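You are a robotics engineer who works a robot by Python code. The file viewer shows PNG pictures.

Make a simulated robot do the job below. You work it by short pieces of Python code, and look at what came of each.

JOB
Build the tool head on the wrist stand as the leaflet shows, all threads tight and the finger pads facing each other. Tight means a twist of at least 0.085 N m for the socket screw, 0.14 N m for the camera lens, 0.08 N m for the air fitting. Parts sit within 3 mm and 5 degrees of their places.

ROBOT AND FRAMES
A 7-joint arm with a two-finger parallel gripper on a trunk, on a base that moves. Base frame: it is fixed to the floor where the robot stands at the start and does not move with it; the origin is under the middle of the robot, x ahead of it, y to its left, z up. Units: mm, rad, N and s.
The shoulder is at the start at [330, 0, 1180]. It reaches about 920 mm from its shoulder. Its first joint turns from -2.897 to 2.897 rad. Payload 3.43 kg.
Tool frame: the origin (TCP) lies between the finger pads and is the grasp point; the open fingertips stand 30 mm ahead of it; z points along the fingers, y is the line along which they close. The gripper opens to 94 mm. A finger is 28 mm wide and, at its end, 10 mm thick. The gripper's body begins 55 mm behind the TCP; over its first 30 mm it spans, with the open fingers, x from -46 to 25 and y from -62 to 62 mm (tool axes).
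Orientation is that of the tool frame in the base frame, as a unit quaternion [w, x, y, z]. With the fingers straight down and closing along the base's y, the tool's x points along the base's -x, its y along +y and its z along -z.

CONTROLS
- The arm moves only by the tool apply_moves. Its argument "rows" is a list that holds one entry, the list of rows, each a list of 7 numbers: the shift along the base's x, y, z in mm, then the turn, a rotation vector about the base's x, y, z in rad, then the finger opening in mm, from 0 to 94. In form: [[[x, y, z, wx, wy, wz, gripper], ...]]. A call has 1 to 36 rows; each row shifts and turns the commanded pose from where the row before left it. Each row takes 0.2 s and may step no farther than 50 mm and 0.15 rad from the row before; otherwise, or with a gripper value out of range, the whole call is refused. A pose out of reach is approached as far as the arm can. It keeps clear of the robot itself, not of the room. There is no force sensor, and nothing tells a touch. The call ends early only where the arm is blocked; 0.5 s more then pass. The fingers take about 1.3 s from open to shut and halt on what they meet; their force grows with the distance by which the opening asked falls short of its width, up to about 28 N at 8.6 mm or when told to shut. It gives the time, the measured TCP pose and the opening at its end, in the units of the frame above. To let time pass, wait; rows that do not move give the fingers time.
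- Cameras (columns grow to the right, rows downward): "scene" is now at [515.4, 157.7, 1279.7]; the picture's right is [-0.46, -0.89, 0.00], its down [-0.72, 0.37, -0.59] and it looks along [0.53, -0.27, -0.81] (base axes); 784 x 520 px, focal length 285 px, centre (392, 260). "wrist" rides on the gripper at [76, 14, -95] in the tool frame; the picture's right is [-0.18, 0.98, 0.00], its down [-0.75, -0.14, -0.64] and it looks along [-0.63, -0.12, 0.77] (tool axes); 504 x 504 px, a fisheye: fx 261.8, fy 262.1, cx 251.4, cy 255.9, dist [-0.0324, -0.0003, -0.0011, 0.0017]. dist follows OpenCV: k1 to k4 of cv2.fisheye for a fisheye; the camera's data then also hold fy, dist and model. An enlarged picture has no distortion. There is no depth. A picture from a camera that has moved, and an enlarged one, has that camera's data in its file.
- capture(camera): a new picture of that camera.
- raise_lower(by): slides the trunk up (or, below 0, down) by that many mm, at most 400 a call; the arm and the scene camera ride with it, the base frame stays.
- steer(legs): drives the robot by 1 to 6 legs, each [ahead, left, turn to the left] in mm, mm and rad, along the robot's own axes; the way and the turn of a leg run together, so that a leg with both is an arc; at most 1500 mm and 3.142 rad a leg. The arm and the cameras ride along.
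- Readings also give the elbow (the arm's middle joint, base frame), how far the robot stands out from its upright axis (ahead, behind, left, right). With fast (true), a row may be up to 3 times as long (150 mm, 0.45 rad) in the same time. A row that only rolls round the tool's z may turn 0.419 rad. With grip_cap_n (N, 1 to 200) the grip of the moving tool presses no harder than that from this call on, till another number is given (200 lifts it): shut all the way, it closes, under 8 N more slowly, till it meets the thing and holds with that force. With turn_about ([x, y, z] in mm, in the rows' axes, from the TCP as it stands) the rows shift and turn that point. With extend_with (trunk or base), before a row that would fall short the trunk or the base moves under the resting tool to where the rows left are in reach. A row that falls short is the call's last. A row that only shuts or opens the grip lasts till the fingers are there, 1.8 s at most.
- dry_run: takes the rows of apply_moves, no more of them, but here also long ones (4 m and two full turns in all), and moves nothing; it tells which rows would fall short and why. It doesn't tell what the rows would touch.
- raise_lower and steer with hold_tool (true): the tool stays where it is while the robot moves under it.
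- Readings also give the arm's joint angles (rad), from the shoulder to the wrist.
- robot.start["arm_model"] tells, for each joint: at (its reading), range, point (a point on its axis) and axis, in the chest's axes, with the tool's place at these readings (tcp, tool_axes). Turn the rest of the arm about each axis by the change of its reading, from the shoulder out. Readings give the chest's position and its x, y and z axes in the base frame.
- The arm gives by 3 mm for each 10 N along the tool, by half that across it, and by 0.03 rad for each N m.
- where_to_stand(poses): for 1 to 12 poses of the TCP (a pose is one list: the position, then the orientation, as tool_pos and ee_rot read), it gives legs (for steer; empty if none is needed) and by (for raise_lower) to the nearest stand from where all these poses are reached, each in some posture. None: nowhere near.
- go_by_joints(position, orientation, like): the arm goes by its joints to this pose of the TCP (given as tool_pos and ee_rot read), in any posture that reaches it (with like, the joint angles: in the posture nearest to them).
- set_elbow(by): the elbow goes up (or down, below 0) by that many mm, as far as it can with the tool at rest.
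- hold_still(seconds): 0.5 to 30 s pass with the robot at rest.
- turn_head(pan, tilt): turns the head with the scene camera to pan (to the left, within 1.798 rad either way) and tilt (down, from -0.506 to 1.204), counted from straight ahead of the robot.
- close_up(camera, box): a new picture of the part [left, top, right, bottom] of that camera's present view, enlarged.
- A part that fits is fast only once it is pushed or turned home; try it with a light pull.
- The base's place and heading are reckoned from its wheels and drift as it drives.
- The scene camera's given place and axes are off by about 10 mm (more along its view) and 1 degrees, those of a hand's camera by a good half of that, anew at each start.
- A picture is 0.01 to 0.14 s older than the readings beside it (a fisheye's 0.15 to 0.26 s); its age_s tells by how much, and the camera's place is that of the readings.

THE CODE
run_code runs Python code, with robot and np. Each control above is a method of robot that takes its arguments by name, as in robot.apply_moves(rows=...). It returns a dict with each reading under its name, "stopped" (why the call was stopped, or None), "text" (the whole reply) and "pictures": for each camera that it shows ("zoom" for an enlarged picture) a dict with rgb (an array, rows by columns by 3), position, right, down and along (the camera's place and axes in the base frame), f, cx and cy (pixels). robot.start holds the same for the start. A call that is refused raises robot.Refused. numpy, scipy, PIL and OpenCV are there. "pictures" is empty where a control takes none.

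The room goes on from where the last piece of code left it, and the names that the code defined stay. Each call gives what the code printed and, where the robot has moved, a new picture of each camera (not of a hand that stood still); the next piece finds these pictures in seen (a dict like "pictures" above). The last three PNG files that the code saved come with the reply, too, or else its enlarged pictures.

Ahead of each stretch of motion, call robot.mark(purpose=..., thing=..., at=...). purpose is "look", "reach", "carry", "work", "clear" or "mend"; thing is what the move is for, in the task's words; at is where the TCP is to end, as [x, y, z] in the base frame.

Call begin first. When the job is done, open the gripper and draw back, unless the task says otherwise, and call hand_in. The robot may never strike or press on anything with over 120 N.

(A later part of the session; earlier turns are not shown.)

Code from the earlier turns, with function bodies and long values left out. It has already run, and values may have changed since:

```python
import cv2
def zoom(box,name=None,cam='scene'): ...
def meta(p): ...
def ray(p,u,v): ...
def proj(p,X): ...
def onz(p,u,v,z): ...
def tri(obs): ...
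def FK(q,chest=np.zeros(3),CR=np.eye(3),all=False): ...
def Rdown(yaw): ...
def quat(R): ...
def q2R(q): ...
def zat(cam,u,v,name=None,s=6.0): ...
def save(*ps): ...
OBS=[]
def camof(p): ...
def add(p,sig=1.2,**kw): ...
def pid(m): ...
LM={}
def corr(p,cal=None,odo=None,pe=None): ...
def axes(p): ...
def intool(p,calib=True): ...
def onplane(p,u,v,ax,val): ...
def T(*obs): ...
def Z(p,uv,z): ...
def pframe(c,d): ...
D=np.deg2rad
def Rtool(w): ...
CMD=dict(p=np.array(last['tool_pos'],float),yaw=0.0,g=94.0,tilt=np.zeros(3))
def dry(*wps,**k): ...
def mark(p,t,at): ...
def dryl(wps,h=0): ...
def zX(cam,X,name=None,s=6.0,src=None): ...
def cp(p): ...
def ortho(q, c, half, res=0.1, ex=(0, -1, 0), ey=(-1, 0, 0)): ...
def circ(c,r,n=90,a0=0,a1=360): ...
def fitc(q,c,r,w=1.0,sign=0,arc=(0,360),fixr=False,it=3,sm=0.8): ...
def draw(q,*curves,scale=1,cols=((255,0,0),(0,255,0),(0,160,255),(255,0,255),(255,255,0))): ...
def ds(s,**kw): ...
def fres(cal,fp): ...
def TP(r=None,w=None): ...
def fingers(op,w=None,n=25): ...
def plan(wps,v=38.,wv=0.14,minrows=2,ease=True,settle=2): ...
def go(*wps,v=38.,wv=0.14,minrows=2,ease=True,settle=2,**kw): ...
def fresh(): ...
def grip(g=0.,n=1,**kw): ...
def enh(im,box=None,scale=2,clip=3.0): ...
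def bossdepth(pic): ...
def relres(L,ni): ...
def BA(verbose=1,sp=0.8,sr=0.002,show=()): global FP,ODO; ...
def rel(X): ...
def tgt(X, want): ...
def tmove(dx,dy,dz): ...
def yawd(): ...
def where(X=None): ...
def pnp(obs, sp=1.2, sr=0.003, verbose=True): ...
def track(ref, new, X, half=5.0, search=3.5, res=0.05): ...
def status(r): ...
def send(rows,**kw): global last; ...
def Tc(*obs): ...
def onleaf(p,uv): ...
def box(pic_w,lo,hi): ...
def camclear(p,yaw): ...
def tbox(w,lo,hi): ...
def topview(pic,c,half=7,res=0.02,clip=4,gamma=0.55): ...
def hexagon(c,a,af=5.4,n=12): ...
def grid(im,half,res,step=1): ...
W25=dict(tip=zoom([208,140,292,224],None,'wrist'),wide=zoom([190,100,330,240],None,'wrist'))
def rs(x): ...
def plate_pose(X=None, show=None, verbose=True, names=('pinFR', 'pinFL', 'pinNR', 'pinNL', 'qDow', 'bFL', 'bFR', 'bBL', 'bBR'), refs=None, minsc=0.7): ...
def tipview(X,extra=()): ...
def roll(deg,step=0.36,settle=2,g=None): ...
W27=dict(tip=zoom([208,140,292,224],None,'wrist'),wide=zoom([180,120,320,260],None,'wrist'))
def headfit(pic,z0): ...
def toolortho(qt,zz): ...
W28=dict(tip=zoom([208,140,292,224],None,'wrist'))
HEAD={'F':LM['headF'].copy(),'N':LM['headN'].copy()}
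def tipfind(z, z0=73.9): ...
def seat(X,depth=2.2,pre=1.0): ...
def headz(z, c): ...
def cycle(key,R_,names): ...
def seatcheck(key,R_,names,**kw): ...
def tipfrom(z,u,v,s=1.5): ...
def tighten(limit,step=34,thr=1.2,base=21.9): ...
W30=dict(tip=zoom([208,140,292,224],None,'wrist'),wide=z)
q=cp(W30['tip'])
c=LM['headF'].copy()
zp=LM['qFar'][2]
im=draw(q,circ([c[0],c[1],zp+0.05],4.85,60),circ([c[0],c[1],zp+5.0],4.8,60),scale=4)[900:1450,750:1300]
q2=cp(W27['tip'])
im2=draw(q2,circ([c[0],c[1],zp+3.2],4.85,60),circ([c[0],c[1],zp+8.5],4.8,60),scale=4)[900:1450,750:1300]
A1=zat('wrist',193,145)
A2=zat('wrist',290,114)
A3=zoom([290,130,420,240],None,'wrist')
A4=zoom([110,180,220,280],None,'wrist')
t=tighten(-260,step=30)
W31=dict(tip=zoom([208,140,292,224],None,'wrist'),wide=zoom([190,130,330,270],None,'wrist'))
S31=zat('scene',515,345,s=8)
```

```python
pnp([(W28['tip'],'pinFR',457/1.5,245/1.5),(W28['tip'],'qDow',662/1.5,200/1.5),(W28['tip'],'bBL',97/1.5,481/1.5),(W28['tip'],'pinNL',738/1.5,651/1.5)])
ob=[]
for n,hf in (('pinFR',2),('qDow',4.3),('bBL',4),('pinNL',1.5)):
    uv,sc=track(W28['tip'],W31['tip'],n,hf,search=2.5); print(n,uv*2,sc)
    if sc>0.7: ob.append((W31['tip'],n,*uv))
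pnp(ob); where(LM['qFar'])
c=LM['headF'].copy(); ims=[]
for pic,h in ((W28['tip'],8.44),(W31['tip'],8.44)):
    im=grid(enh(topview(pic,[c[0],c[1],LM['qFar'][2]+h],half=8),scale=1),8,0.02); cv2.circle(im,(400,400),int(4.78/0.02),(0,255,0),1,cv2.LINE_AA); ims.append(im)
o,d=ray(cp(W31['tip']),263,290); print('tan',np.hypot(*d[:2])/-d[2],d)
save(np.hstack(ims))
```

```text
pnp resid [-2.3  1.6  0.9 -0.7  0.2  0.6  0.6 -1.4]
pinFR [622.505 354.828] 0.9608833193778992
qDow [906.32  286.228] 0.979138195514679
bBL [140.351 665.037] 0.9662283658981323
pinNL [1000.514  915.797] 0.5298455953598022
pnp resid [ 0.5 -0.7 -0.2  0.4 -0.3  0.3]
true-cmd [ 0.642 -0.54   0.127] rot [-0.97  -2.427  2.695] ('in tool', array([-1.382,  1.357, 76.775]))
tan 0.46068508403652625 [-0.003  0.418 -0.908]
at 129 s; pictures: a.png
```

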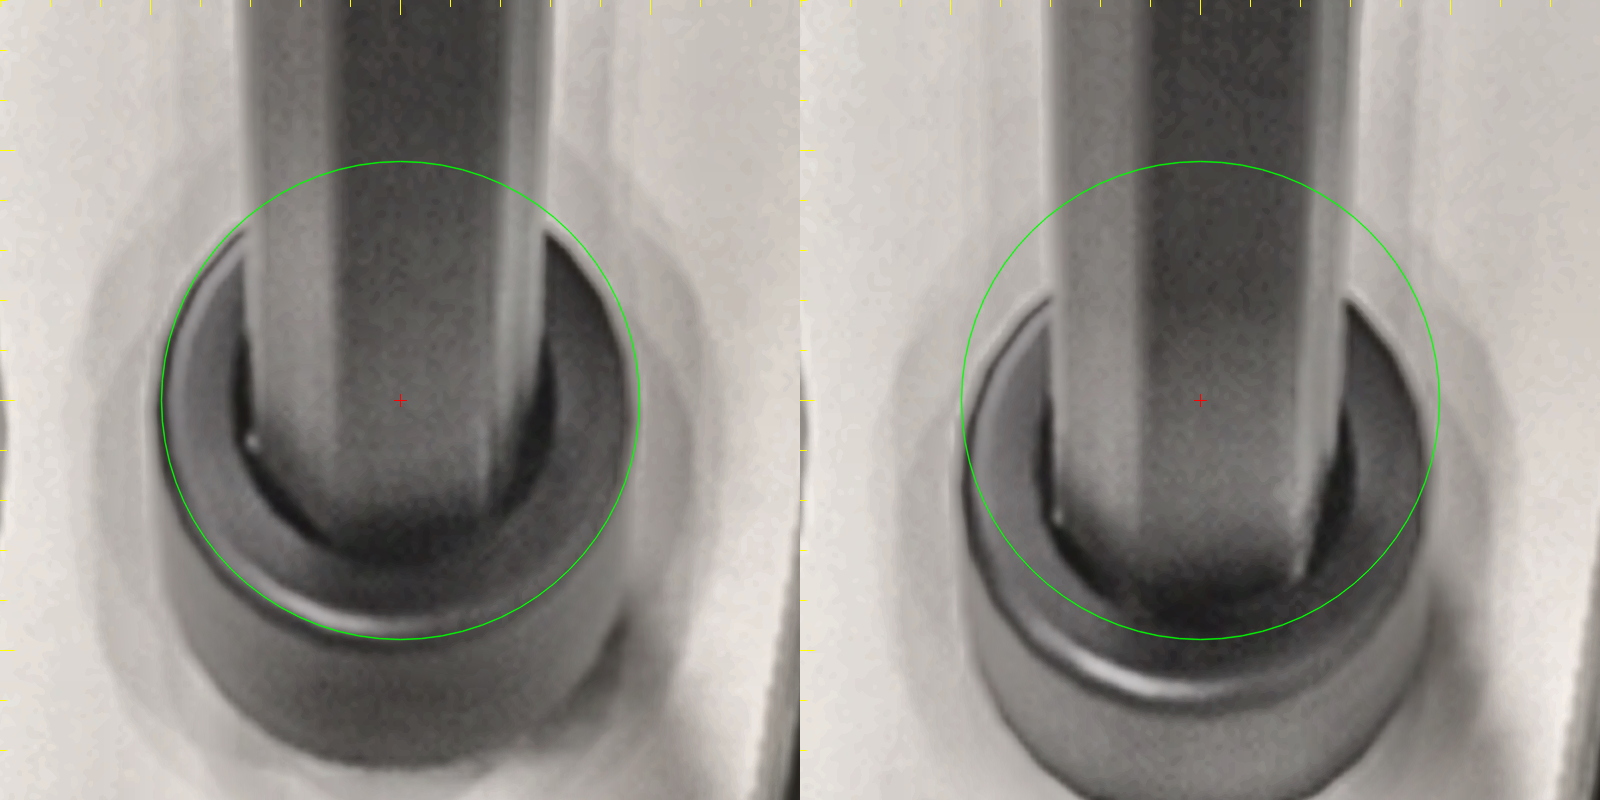

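```python
r=send([[0,0,0,0,0,0,0.]]*2,grip_cap_n=4)
r=send([[0,0,0,0,0,-0.07,0.]]*3+[[0,0,0,0,0,0,0.]]*3)
W32=dict(tip=zoom([208,140,292,224],None,'wrist'),wide=zoom([190,130,330,270],None,'wrist'))
save(enh(((W32['tip']['rgb']/255.)**0.6*255).astype(np.uint8),scale=2),enh(W32['wide']['rgb'],scale=1.5))
```

```text
t 129.5 cmd [ 907.6  -134.81 1023.86] yaw -260.00 | tool-cmd [-0.1  1.1  0.5] viacam [1.3 1.6 1.3] rot [-3.1  2.6  5.3] [-1.   0.8  5.1] open 22.5 q [-0.361, 1.819, 2.304, 2.238, -1.29, -0.846, 2.644] stopped None
t 130.8 cmd [ 907.6  -134.81 1023.86] yaw -272.03 | tool-cmd [-0.1  0.2  0.2] viacam [1.2 0.1 0.1] rot [ 1.4 -1.4  4.4] [ 4.2 -0.6  3.3] open 22.8 q [-0.332, 1.84, 2.325, 2.239, -1.292, -0.822, 2.831] stopped None
at 131 s; pictures: scene, wrist, a.png, b.png
```

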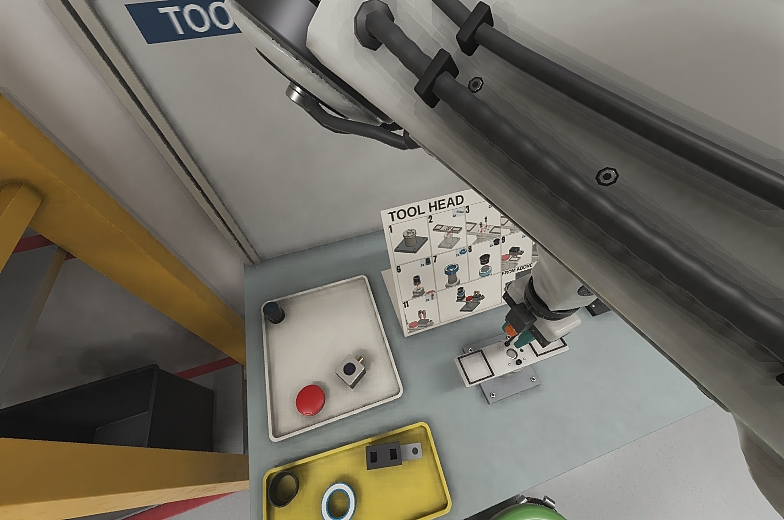

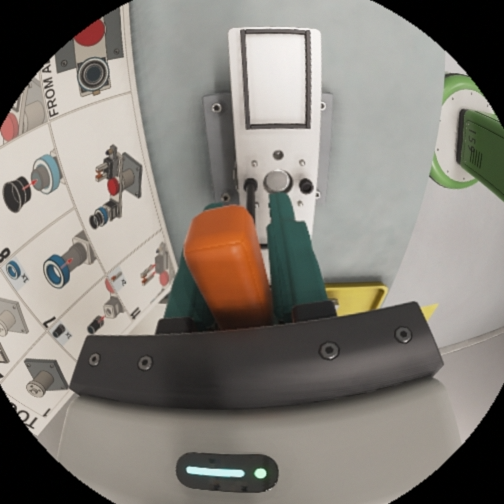

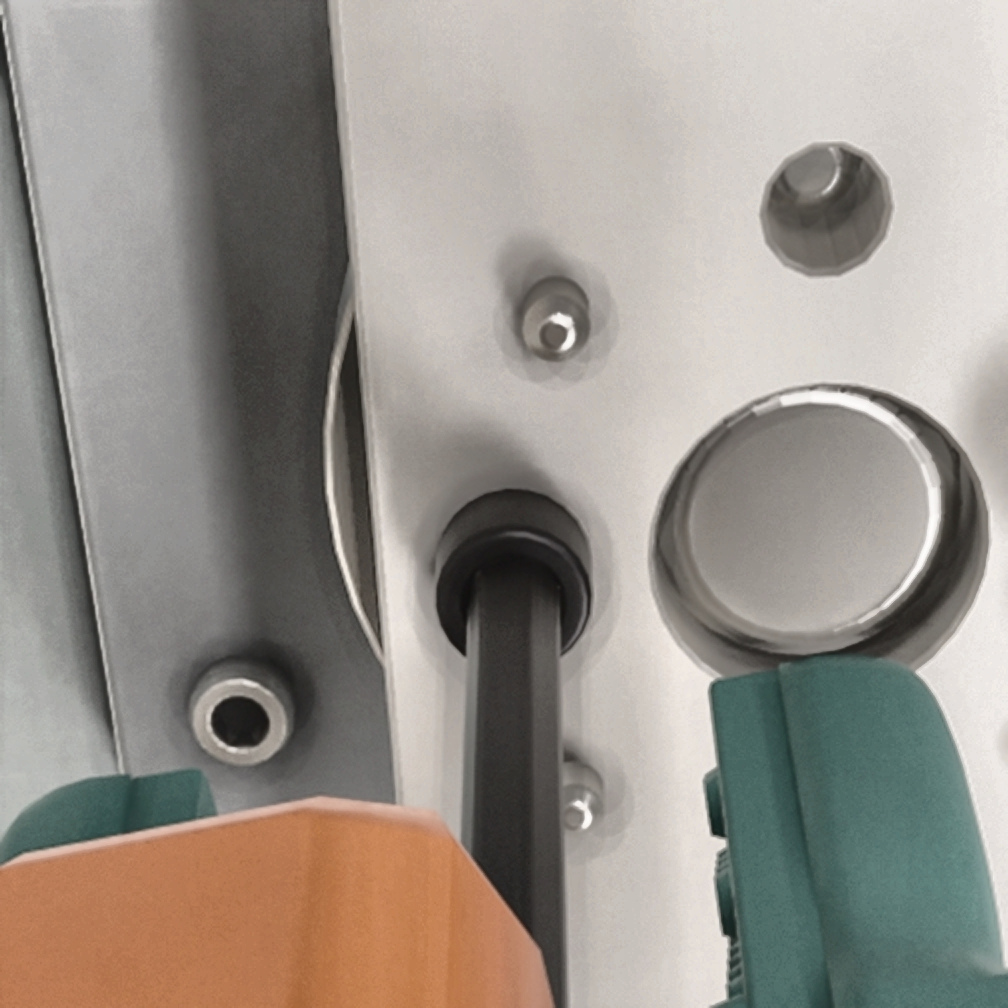

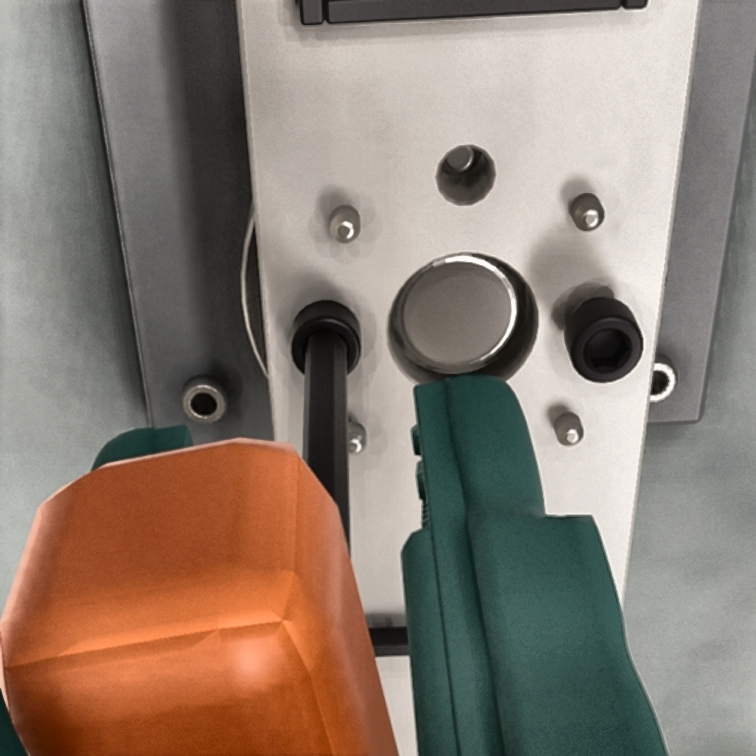

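```python
r=send([[0,0,0,0,0,0,0.]]*2+[[0,0,0,0,0,-0.07,0.]]*2+[[0,0,0,0,0,0,0.]]*3,grip_cap_n=8)
W33=dict(tip=zoom([208,140,292,224],None,'wrist'),wide=zoom([190,130,330,270],None,'wrist'))
save(np.hstack([W25['tip']['rgb'][330:],W31['tip']['rgb'][330:]]),np.hstack([W32['tip']['rgb'][330:],W33['tip']['rgb'][330:]]),enh(W33['wide']['rgb'],scale=1.5))
```

```text
t 132.3 cmd [ 907.6  -134.81 1023.86] yaw -280.05 | tool-cmd [0.4 0.1 0.3] viacam [ 0.1 -0.5  0.9] rot [3.1 2.6 4.1] [1.5 0.3 4.7] open 22.4 q [-0.318, 1.854, 2.342, 2.236, -1.3, -0.798, 2.969] stopped None
at 132 s; pictures: scene, wrist, a.png, b.png, c.png
```

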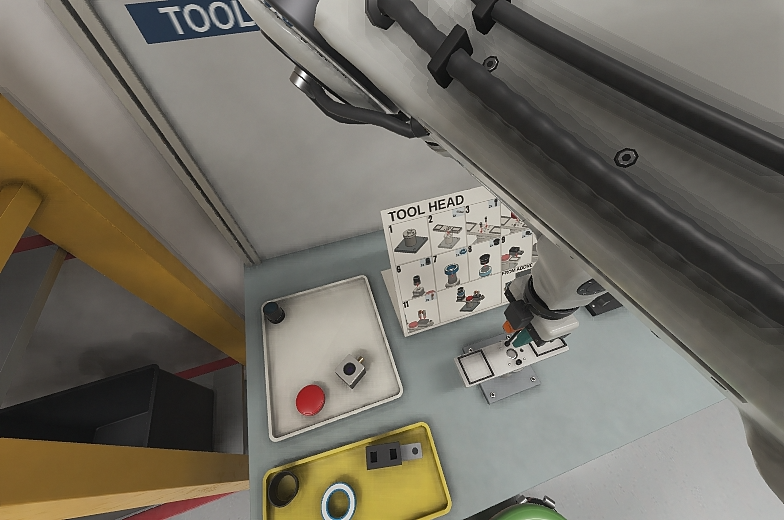

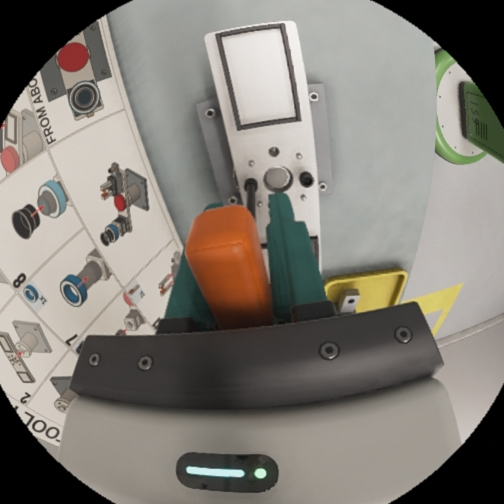

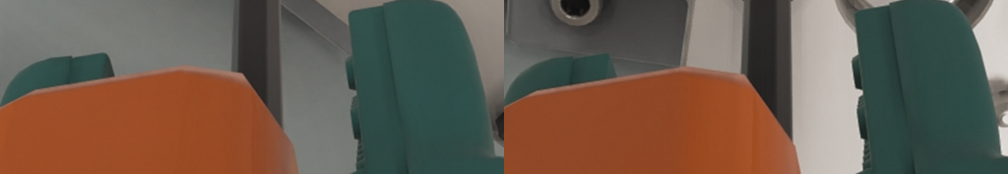

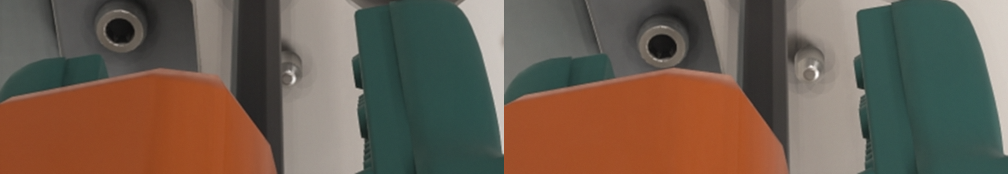

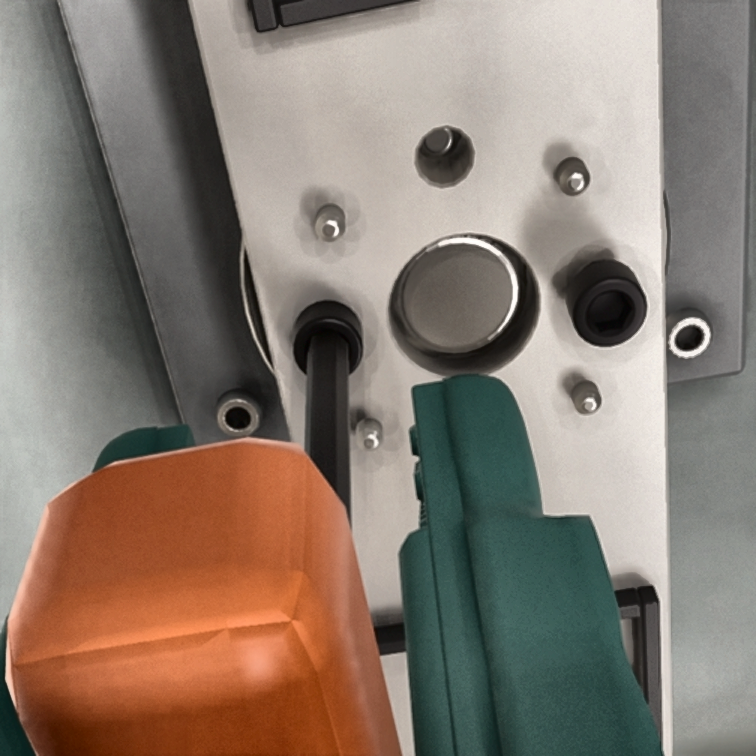

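```python
ob=[(W33['wide'],n,(u+.5)/1.5-.5,(v+.5)/1.5-.5) for n,(u,v) in dict(pinFR=(331,228),pinFL=(373,440),pinNR=(575,182),pinNL=(590,404),qDow=(444,156),bBL=(238,415),bFL=(689,337)).items()]
pnp(ob); where(LM['qFar'])
zN=zX('wrist',LM['headN'])
im=grid(enh(topview(zN,LM['headN']),scale=1),7,0.02); cv2.circle(im,(350,350),int(4.78/0.02),(0,255,0),1,cv2.LINE_AA); save(im)
hn=HEAD['N']
print(dryl([(CMD['p'][0],CMD['p'][1],1040,yawd()),(hn[0],hn[1],1040,77),(hn[0],hn[1],1026,77),(hn[0],hn[1],1023,-283)]))
```

```text
pnp resid [-0.1  0.7 -1.4  0.3  0.4 -0.2 -0.4 -1.6  1.  -0.   0.   1.2  0.  -0.4]
true-cmd [ 0.055 -1.016  1.058] rot [ 1.789 -1.281  5.753] ('in tool', array([-1.21 ,  1.126, 77.712]))
(8, 'every row is in reach')
at 132 s; pictures: scene, wrist, a.png
```

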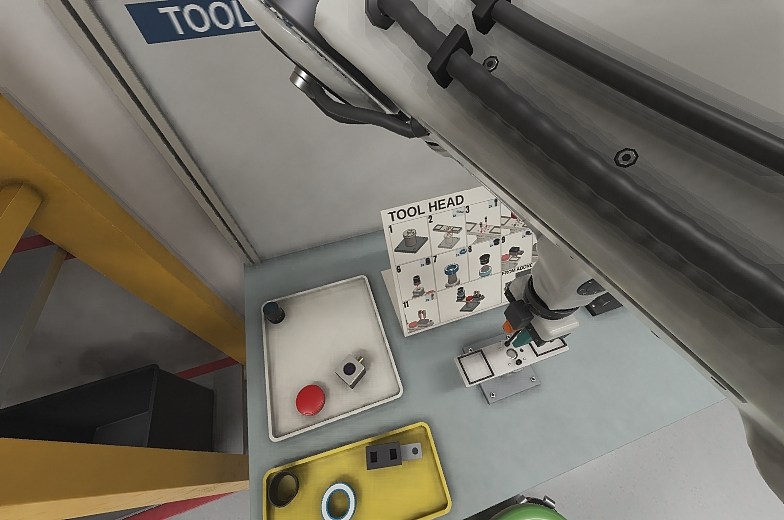

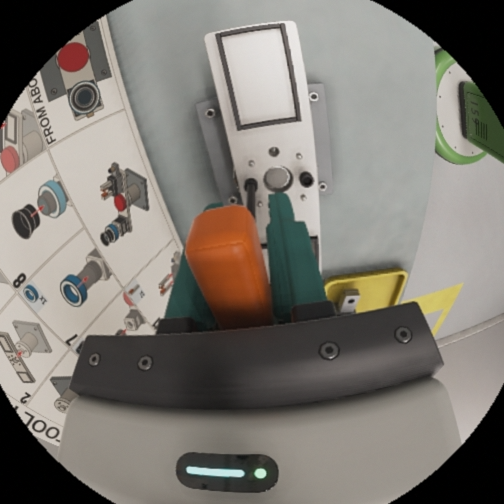

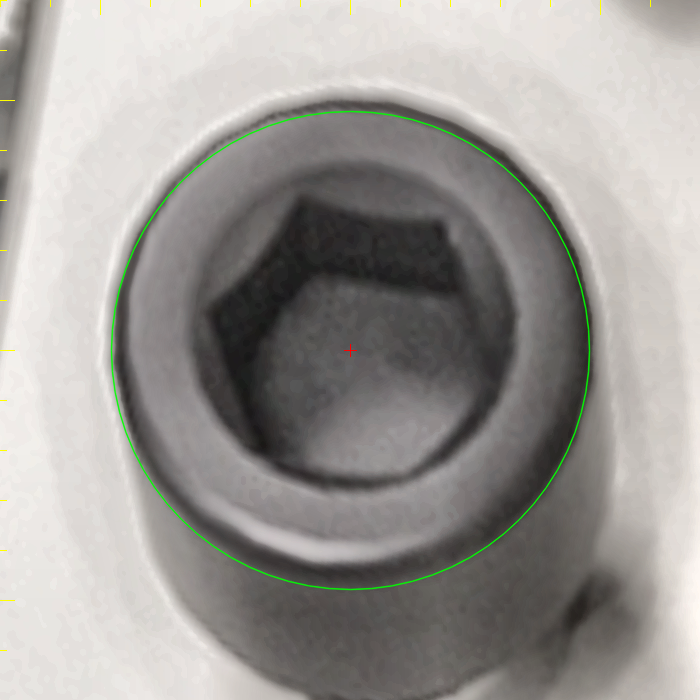

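```python
mark('work','socket screw',[hn[0],hn[1],1027])
rows=[[0,0,0,0,0,0,0.]]*2+[[0,0,3.,0,0,0,0.],[0,0,6.,0,0,0,0.]]
d=np.array([hn[0],hn[1]-0.3,1035.5])-(CMD['p']+[0,0,9])
rows+=[[float(d[0]*f),float(d[1]*f),float(d[2]*h),0,0,0.14,0.] for f,h in ((0.15,1.2),(0.35,0.3),(0.35,-0.2),(0.15,-0.3))]
rows+=roll(78.6-yawd()-np.rad2deg(0.56),0.41,4)
r=send(rows,grip_cap_n=200)
W34=dict(tip=zoom([208,140,292,224],None,'wrist'),wide=zoom([160,120,300,260],None,'wrist'))
z,im=tipview(HEAD['N'])
save(draw(cp(W34['wide']),*[circ(LM[n],0.9,20) for n in ('pinFR','pinFL','pinNR','pinNL')],circ(LM['qDow'],3.75),scale=2),im,enh(W34['tip']['rgb'],scale=2))
```

```text
t 137.8 cmd [ 869.73 -129.05 1035.5 ] yaw 78.60 | tool-cmd [-0.3  0.7  1. ] viacam [-1.   1.   0.6] rot [-1.3  1.5  2. ] [0.  0.4 0.5] open 21.8 q [-0.906, 0.949, 1.798, 2.395, -0.981, -1.878, -2.841] stopped None
at 138 s; pictures: scene, wrist, a.png, b.png, c.png
```

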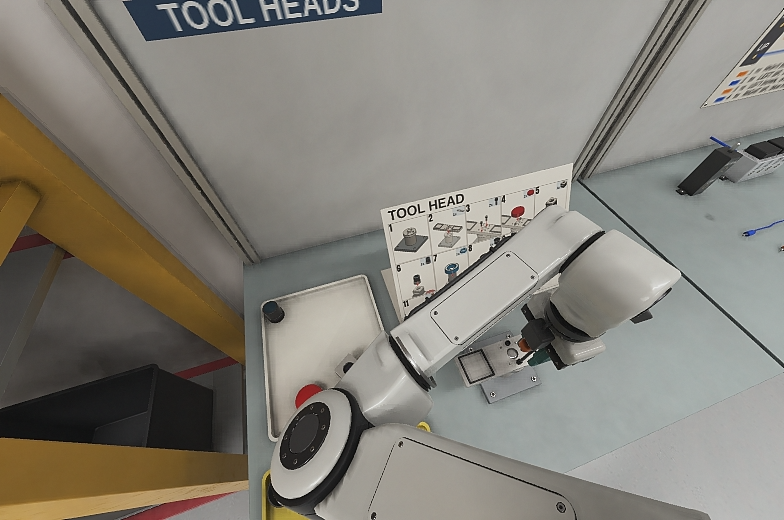

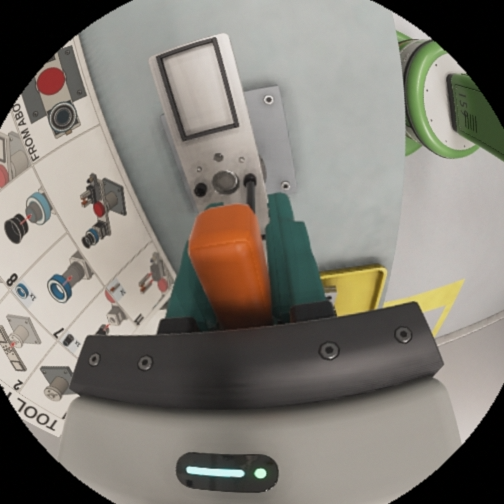

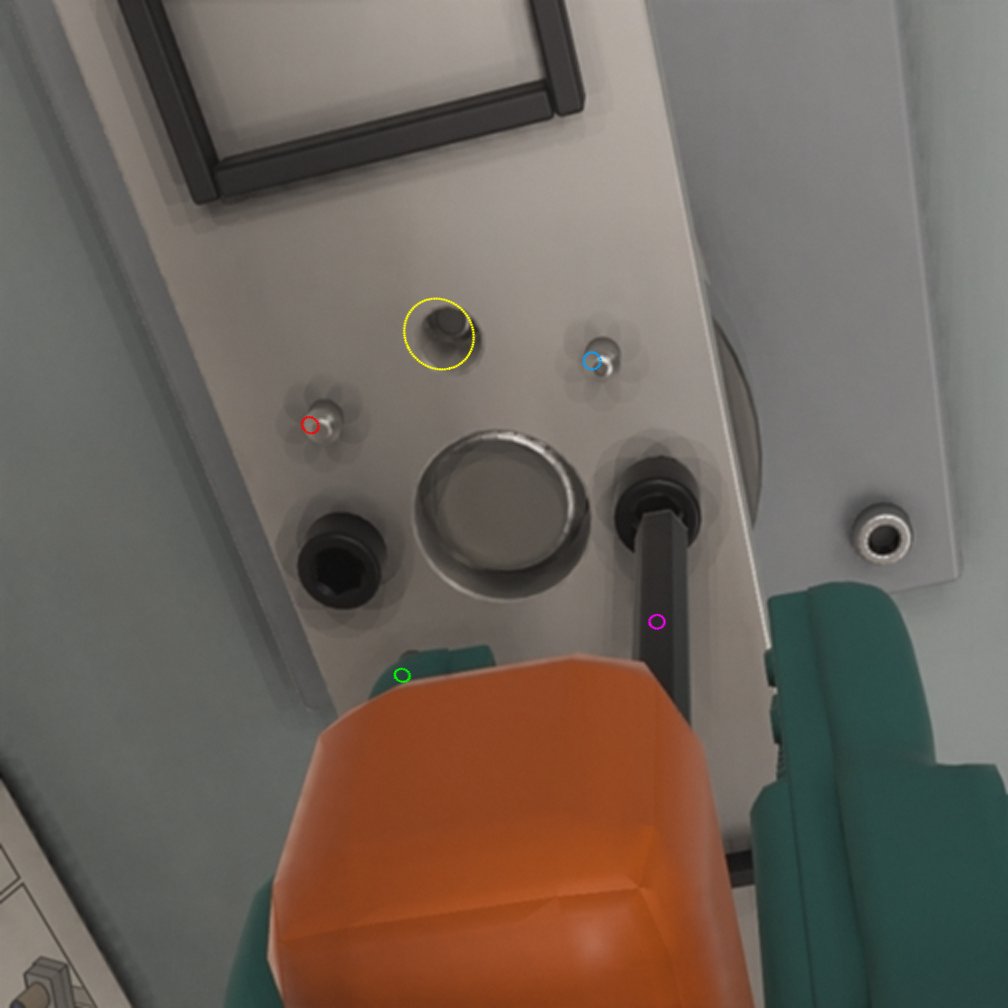

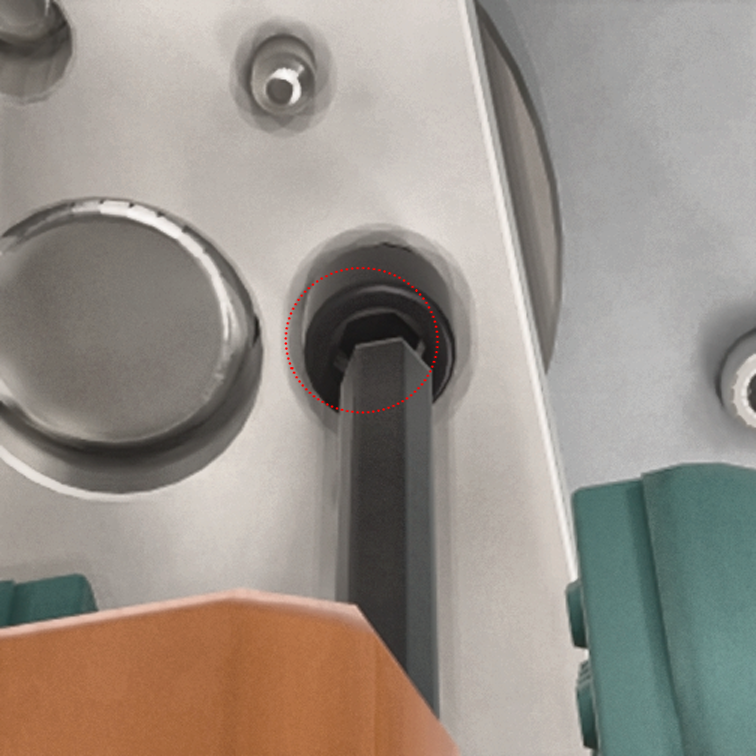

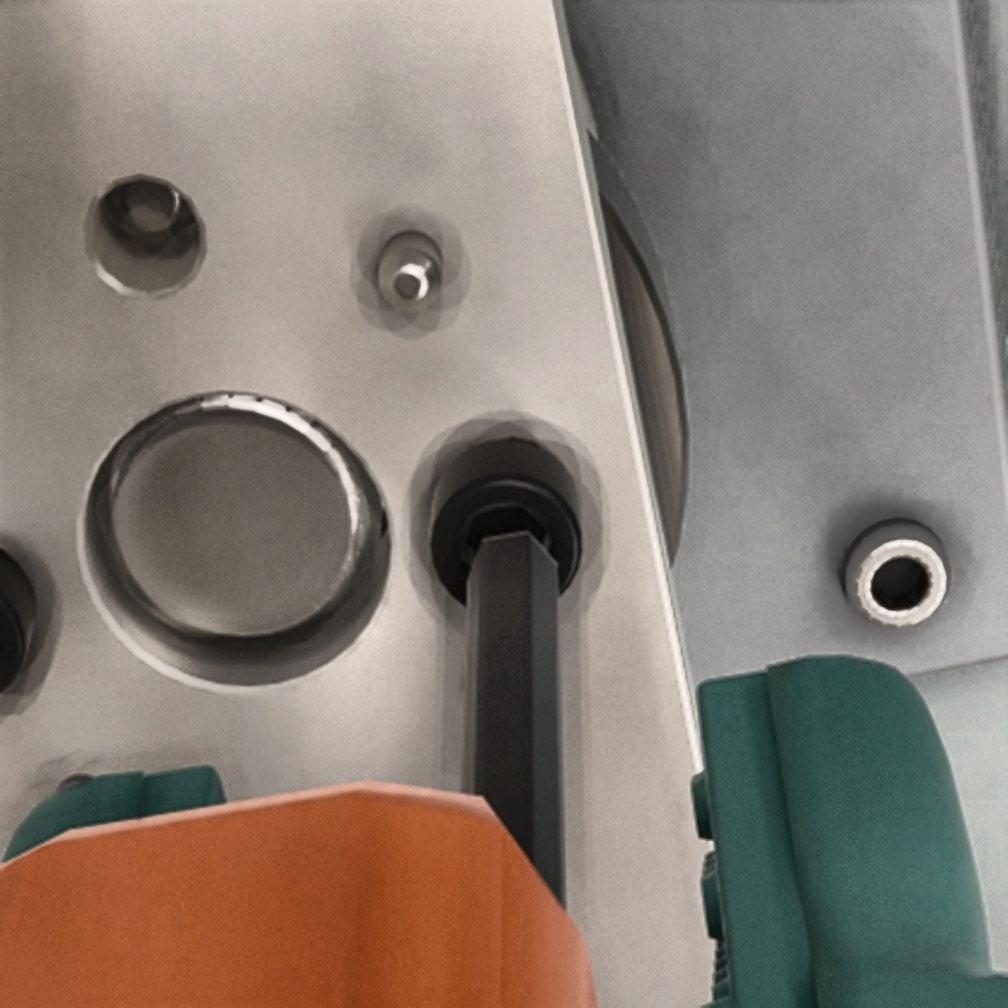

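```python
add(W34['tip'],**ds(2,pinNR=(408,286),qDow=(145,236),bFL=(901,583))); add(W34['wide'],sig=0.9,**ds(2,pinFR=(323,430),pinNR=(602,364),qDow=(448,341)))
add(W34['tip'],sig=1.5,**ds(2,headN=(506,549),qC=(234,545))); add(zN,sig=1.5,headN=tuple(proj(cp(zN),LM['headN']+[0.05,0.33,0])))
for p_,n,u,v in ob: add(p_,sig=0.9,**{n:(u,v)})
BA(1,show=('headN','headF','qNear','qFar')); HEAD['N']=LM['headN'].copy(); where(HEAD['N'])
def tipfrom(z,u,v,zt,s=1.5):
    qt=intool(z); a=onplane(qt,(u+.5)/s-.5,(v+.5)/s-.5,2,zt); b=onplane(qt,(402+.5)/s-.5,(344+.5)/s-.5,2,73.9); return np.array([-0.15,0.3,73.9])+a-b
TIP=tipfrom(z,402,338,74.7); print(TIP)
R78=[W34['tip'],W34['wide']]; NM2=('pinFR','pinNR','qDow','bFL')
print(fitc(dict(cp(z),rgb=(z['rgb']/255.)**0.6*255),HEAD['N']-[0,0,0.3],4.8,0.5,arc=(-30,20),fixr=True))
save(headz(z,HEAD['N']),grid(enh(topview(W34['wide'],LM['qFar']+[0.4,-0.4,5.7]),scale=1),7,0.02))
```

```text
cost 197.0 dof 455 fp [13.605  0.774 28.95 ] wrist [-0.152 -1.746  4.605] [-5.487  6.087 -0.299]
headF      [ 907.196 -134.546  956.631] [0.261 0.271 0.88 ]
headN      [ 869.681 -128.534  956.802] [0.258 0.291 0.91 ]
qFar       [ 906.797 -134.192  947.341] [0.248 0.27  0.85 ]
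qNear      [ 869.267 -128.251  947.258] [0.249 0.261 0.847]
true-cmd [-0.347  0.164  0.715] rot [-0.983 -0.575  0.454] ('in tool', array([-0.47 , -0.167, 79.412]))
[-0.12   0.311 74.7  ]
(array([ 869.691, -128.472,  956.502]), 4.8, 0.012288794973348782)
at 138 s; pictures: a.png, b.png
```

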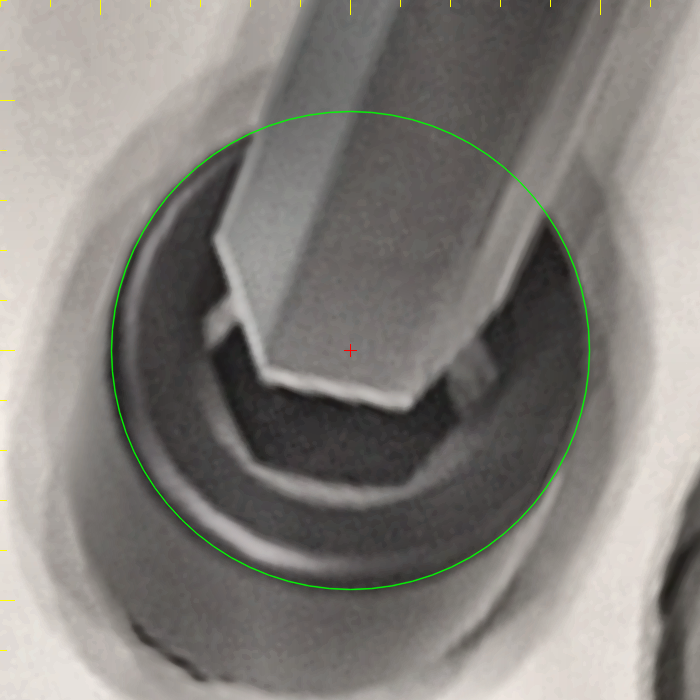

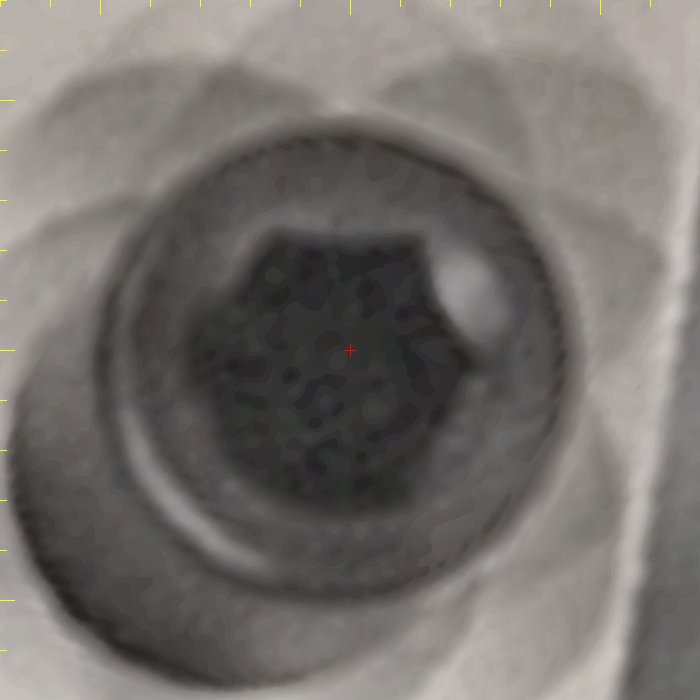

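```python
def cycle(key,R_,names,deg=360):
    r=robot.apply_moves(rows=[roll(-deg,0.41,0)]); CMD['yaw']-=D(deg); print('end of stroke',r['opening'],r['joint angles'][6],r['stopped'])
    if r['stopped']: print(r['text']); raise RuntimeError('stopped')
    r=send([[0,0,3.,0,0,0,0.],[0,0,2.5,0,0,0,0.],[0,0,0,0,0,0,0.]]+roll(deg,0.41,4)); HEAD[key][2]-=deg/360
    ob=plate_pose(HEAD[key],refs=R_,names=names)
    z,im=tipview(HEAD[key]); return z,im,headz(z,HEAD[key])
ok=seatcheck('N',R78,NM2)
if ok: z,im,im2=cycle('N',R78,NM2); save(im,im2)
else: z,im=tipview(HEAD['N']); save(im)
```

```text
t 139.7 cmd [ 870.26 -128.8  1027.59] yaw 78.60 | tool-cmd [-1.5 -0.1  0.9] viacam [0.3 0.1 1.7] rot [ 4.4  1.  -0.8] [ 3.5 -1.9  0.1] open 21.8 q [-0.911, 0.946, 1.819, 2.382, -0.962, -1.866, -2.831] stopped None
head in tool [-0.192  0.338 72.247]
end of stroke 21.8 2.793 None
t 148.5 cmd [ 870.26 -128.8  1033.09] yaw 78.60 | tool-cmd [-0.4 -0.6  0.2] viacam [0.1 0.8 0.1] rot [ 0.3  2.8 -3.6] [-0.9  2.4 -3.9] open 21.8 q [-0.904, 0.965, 1.813, 2.386, -0.984, -1.854, -2.841] stopped None
pnp resid [-0.1  0.   0.3 -0.2 -0.1  0.1 -0.2  0. ]
['pinFR', 'pinNR', 'qDow', 'bFL']
true-cmd [-0.197  0.169 -0.268] rot [-1.64   2.102 -4.371] ('in tool', array([-0.172,  0.263, 77.018]))
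at 149 s; pictures: scene, wrist, a.png, b.png
```

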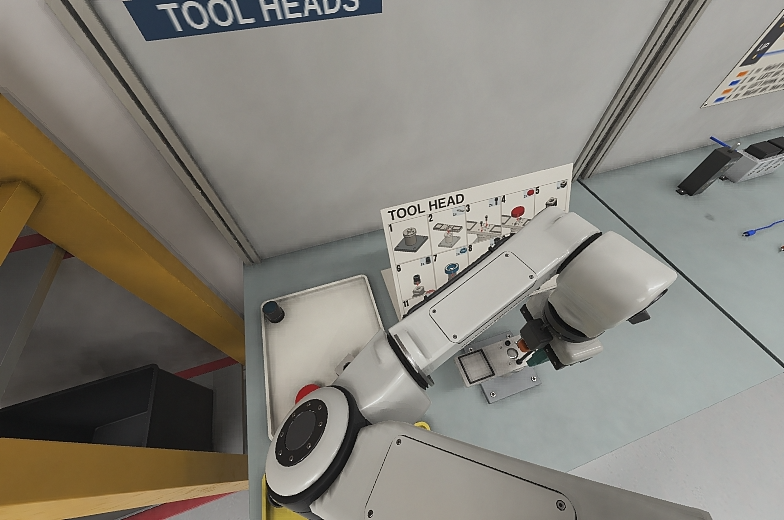

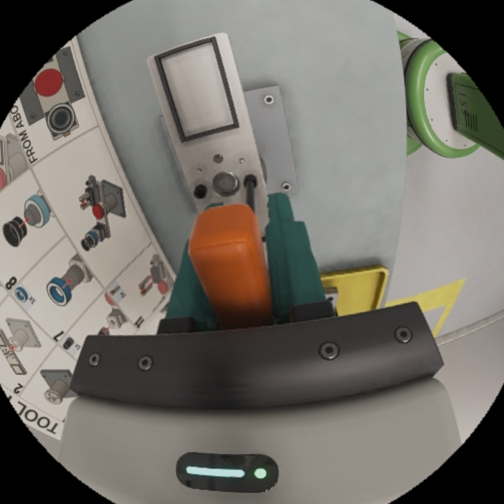

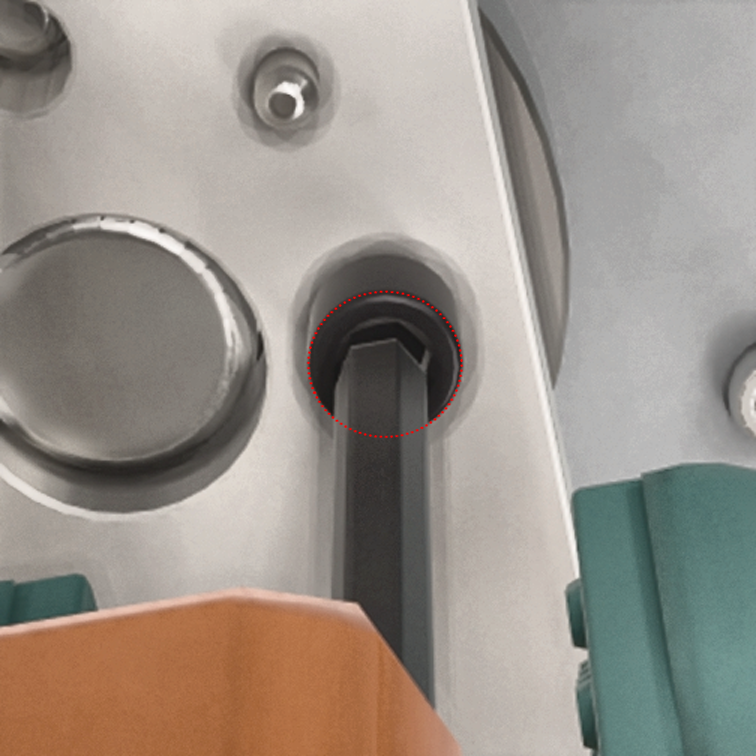

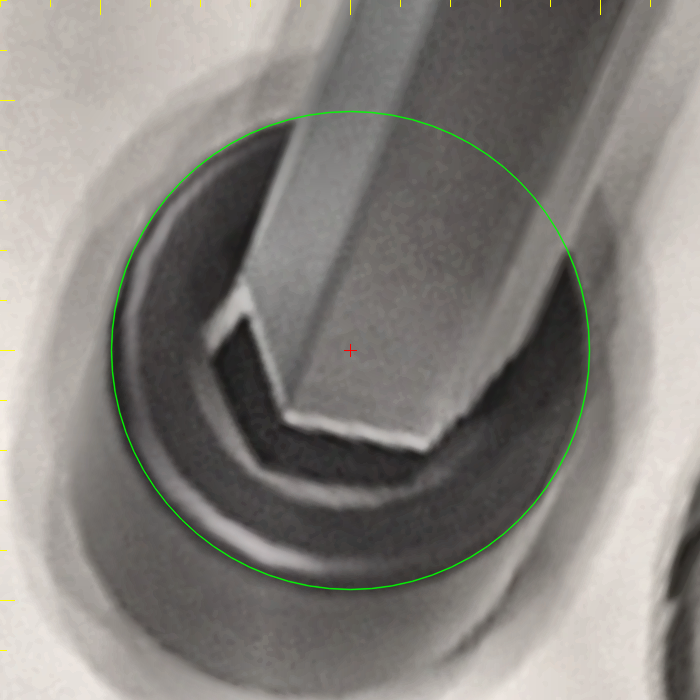

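```python
TIP=tipfrom(z,395,338,74.7); print(TIP)
_seat=seat
def seat(X,depth=2.4,pre=0.9,dyaw=0):
    rows=_seat(X,depth,pre); rows[0][5]=float(D(dyaw)); return rows
def seatcheck(key,R_,names,dyaw=0,**kw):
    r=send(seat(HEAD[key],dyaw=dyaw),**kw); plate_pose(HEAD[key],refs=R_,names=names,verbose=False); h=rel(HEAD[key]); print('head in tool',h)
    return TIP[2]-h[2]>1.7
ok=seatcheck('N',R78,NM2,dyaw=2)
if ok: z,im,im2=cycle('N',R78,NM2,362); save(im,im2)
else: z,im=tipview(HEAD['N']); save(im)
```

```text
[-0.042 -0.112 74.7  ]
t 150.2 cmd [ 869.92 -128.6  1027.47] yaw 80.60 | tool-cmd [-1.3 -0.1  0.8] viacam [0.3 0.7 1.3] rot [3.1 2.6 5.5] [3.2 0.7 6.5] open 21.8 q [-0.915, 0.951, 1.824, 2.382, -0.963, -1.857, -2.873] stopped None
head in tool [ 0.117  0.115 71.756]
end of stroke 21.8 2.787 None
t 158.9 cmd [ 869.92 -128.6  1032.97] yaw 80.60 | tool-cmd [-0.4  0.4  0.7] viacam [0.8 0.3 1.2] rot [ 0.   0.  -4.5] [-0.7  1.9 -3.1] open 21.8 q [-0.899, 0.974, 1.817, 2.388, -0.988, -1.845, -2.885] stopped None
pnp resid [-0.2 -0.2  0.1 -0.1  0.3  0.2 -0.2 -0. ]
['pinFR', 'pinNR', 'qDow', 'bFL']
true-cmd [0.182 0.026 0.495] rot [-1.558  1.94  -3.645] ('in tool', array([-0.113,  0.293, 78.668]))
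at 159 s; pictures: scene, wrist, a.png, b.png
```

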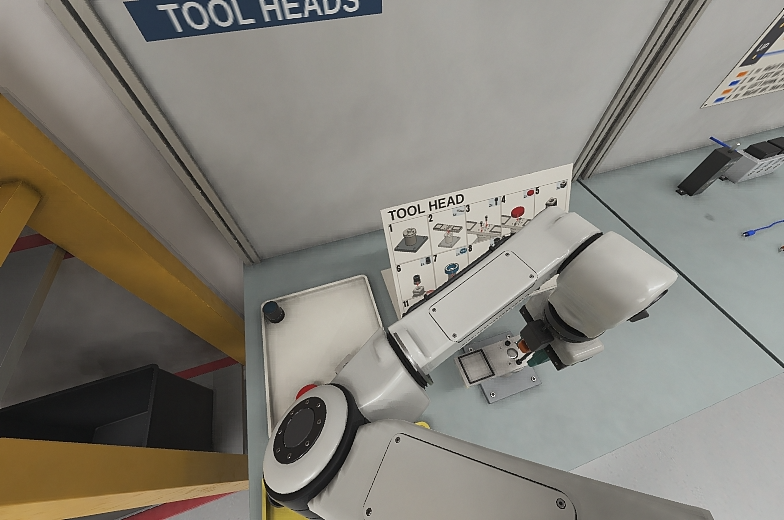

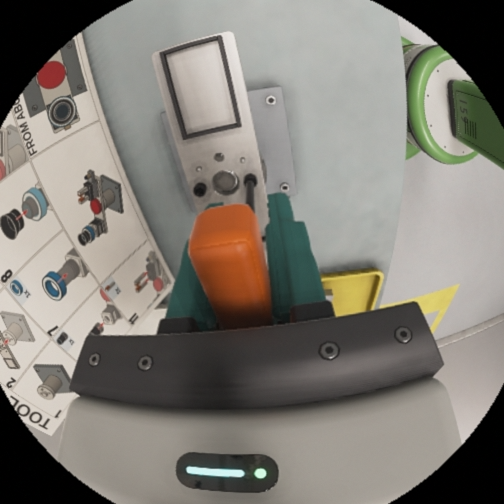

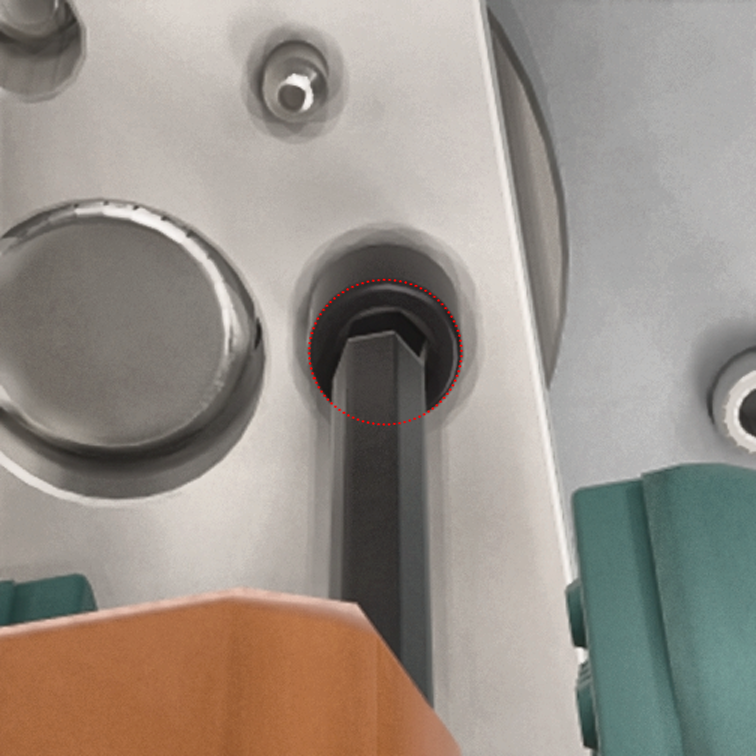

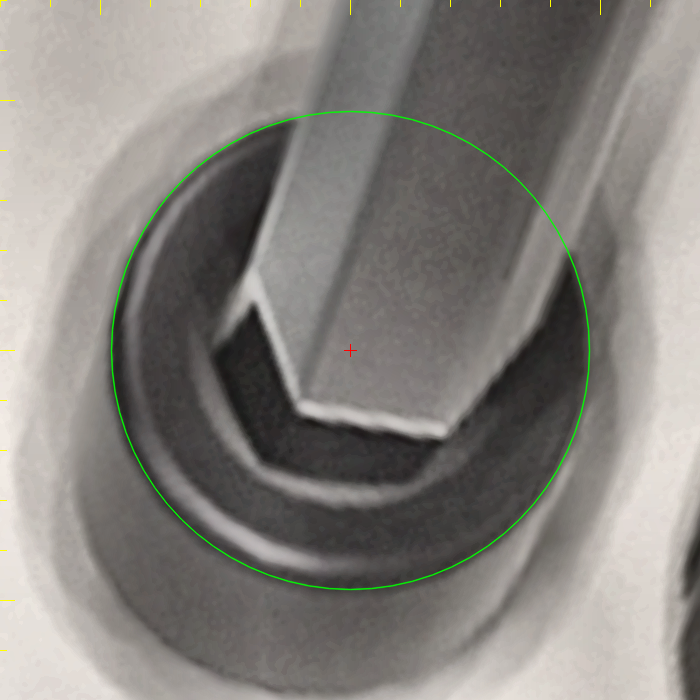

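```python
TIP=tipfrom(z,393,331,74.7); print(TIP)
ok=seatcheck('N',R78,NM2)
if ok: z,im,im2=cycle('N',R78,NM2,362); save(im,im2)
else: z,im=tipview(HEAD['N']); save(im)
```

```text
[ 0.424 -0.152 74.7  ]
t 160.8 cmd [ 869.57 -128.   1025.7 ] yaw 80.60 | tool-cmd [-0.3 -0.2  1.4] viacam [0.6 0.1 1.8] rot [ 0.   0.  -4.5] [-1.2  2.6 -3.4] open 21.8 q [-0.913, 0.972, 1.838, 2.379, -0.972, -1.829, -2.873] stopped None
head in tool [ 0.487  0.012 71.941]
end of stroke 21.8 2.796 None
t 169.8 cmd [ 869.57 -128.   1031.2 ] yaw 80.60 | tool-cmd [-1.1 -1.1  1.3] viacam [ 0.5 -0.6  0.6] rot [-2.6  3.  -0.1] [-1.5  3.6 -2.8] open 21.8 q [-0.899, 0.979, 1.819, 2.382, -0.991, -1.836, -2.887] stopped None
pnp resid [-0.2  0.3 -0.2 -0.1  0.3  0.1 -0.  -0.2]
['pinFR', 'pinNR', 'qDow', 'bFL']
true-cmd [ 1.076 -0.881  0.248] rot [-2.816  3.057 -2.34 ] ('in tool', array([-0.433,  0.811, 77.659]))
at 170 s; pictures: scene, wrist, a.png, b.png
```

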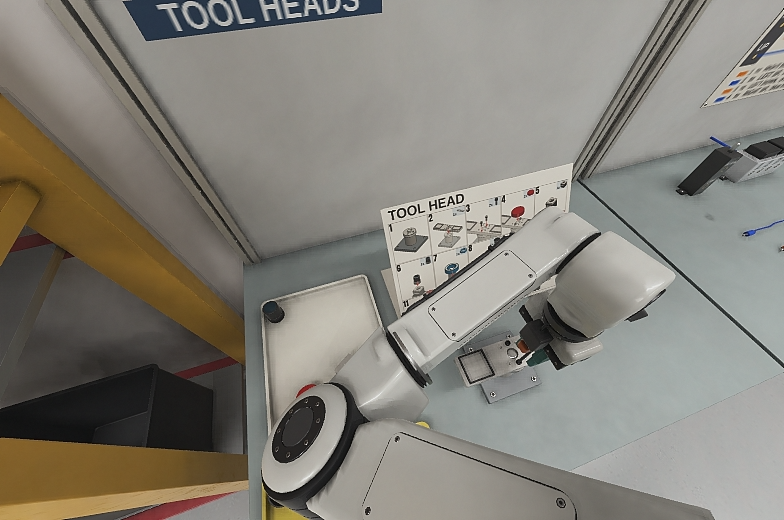

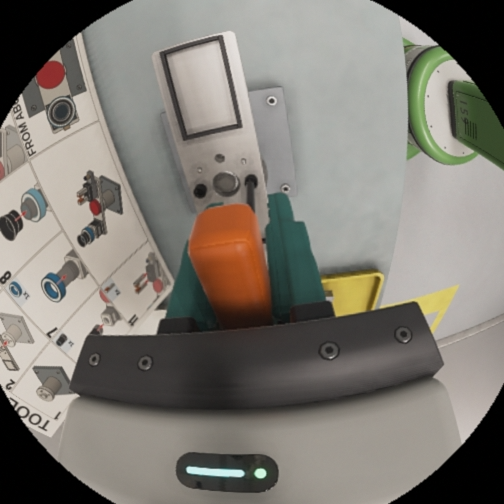

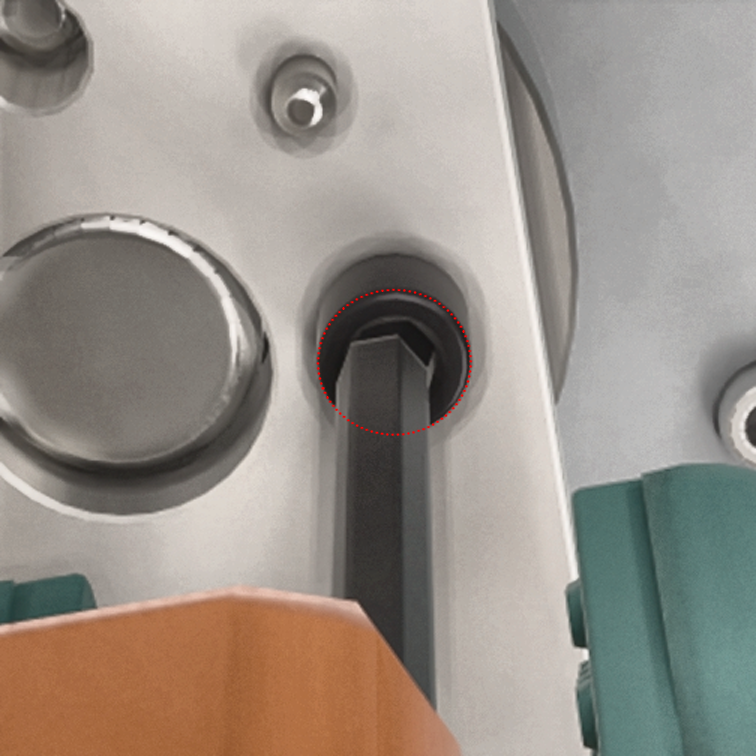

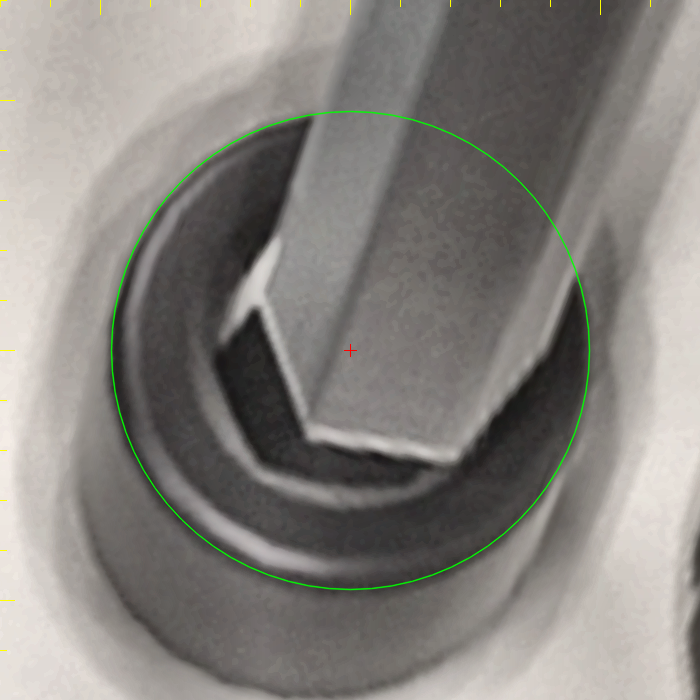

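```python
TIP=tipfrom(z,398,335,74.7); print(TIP)
ok=seatcheck('N',R78,NM2)
def handlepic(): return zoom([208,140,292,224],None,'wrist')
if ok:
    r=send([[0,0,0,0,0,0,0.]]+roll(-362,0.41,2),grip_cap_n=12); HP=[handlepic()]
    save(np.hstack([W34['tip']['rgb'],HP[0]['rgb']]))
else: z,im=tipview(HEAD['N']); save(im)
```

```text
[ 0.115  0.104 74.7  ]
t 171.5 cmd [ 868.96 -127.34 1024.94] yaw 80.60 | tool-cmd [-0.5  0.9  4.4] viacam [-1.   1.   3.8] rot [-0.2 -2.8 -1.6] [ 1.5 -3.6 -1.1] open 21.8 q [-0.906, 0.979, 1.834, 2.388, -0.976, -1.833, -2.885] stopped None
head in tool [ 1.571 -0.396 75.311]
at 172 s; pictures: scene, wrist, a.png
```

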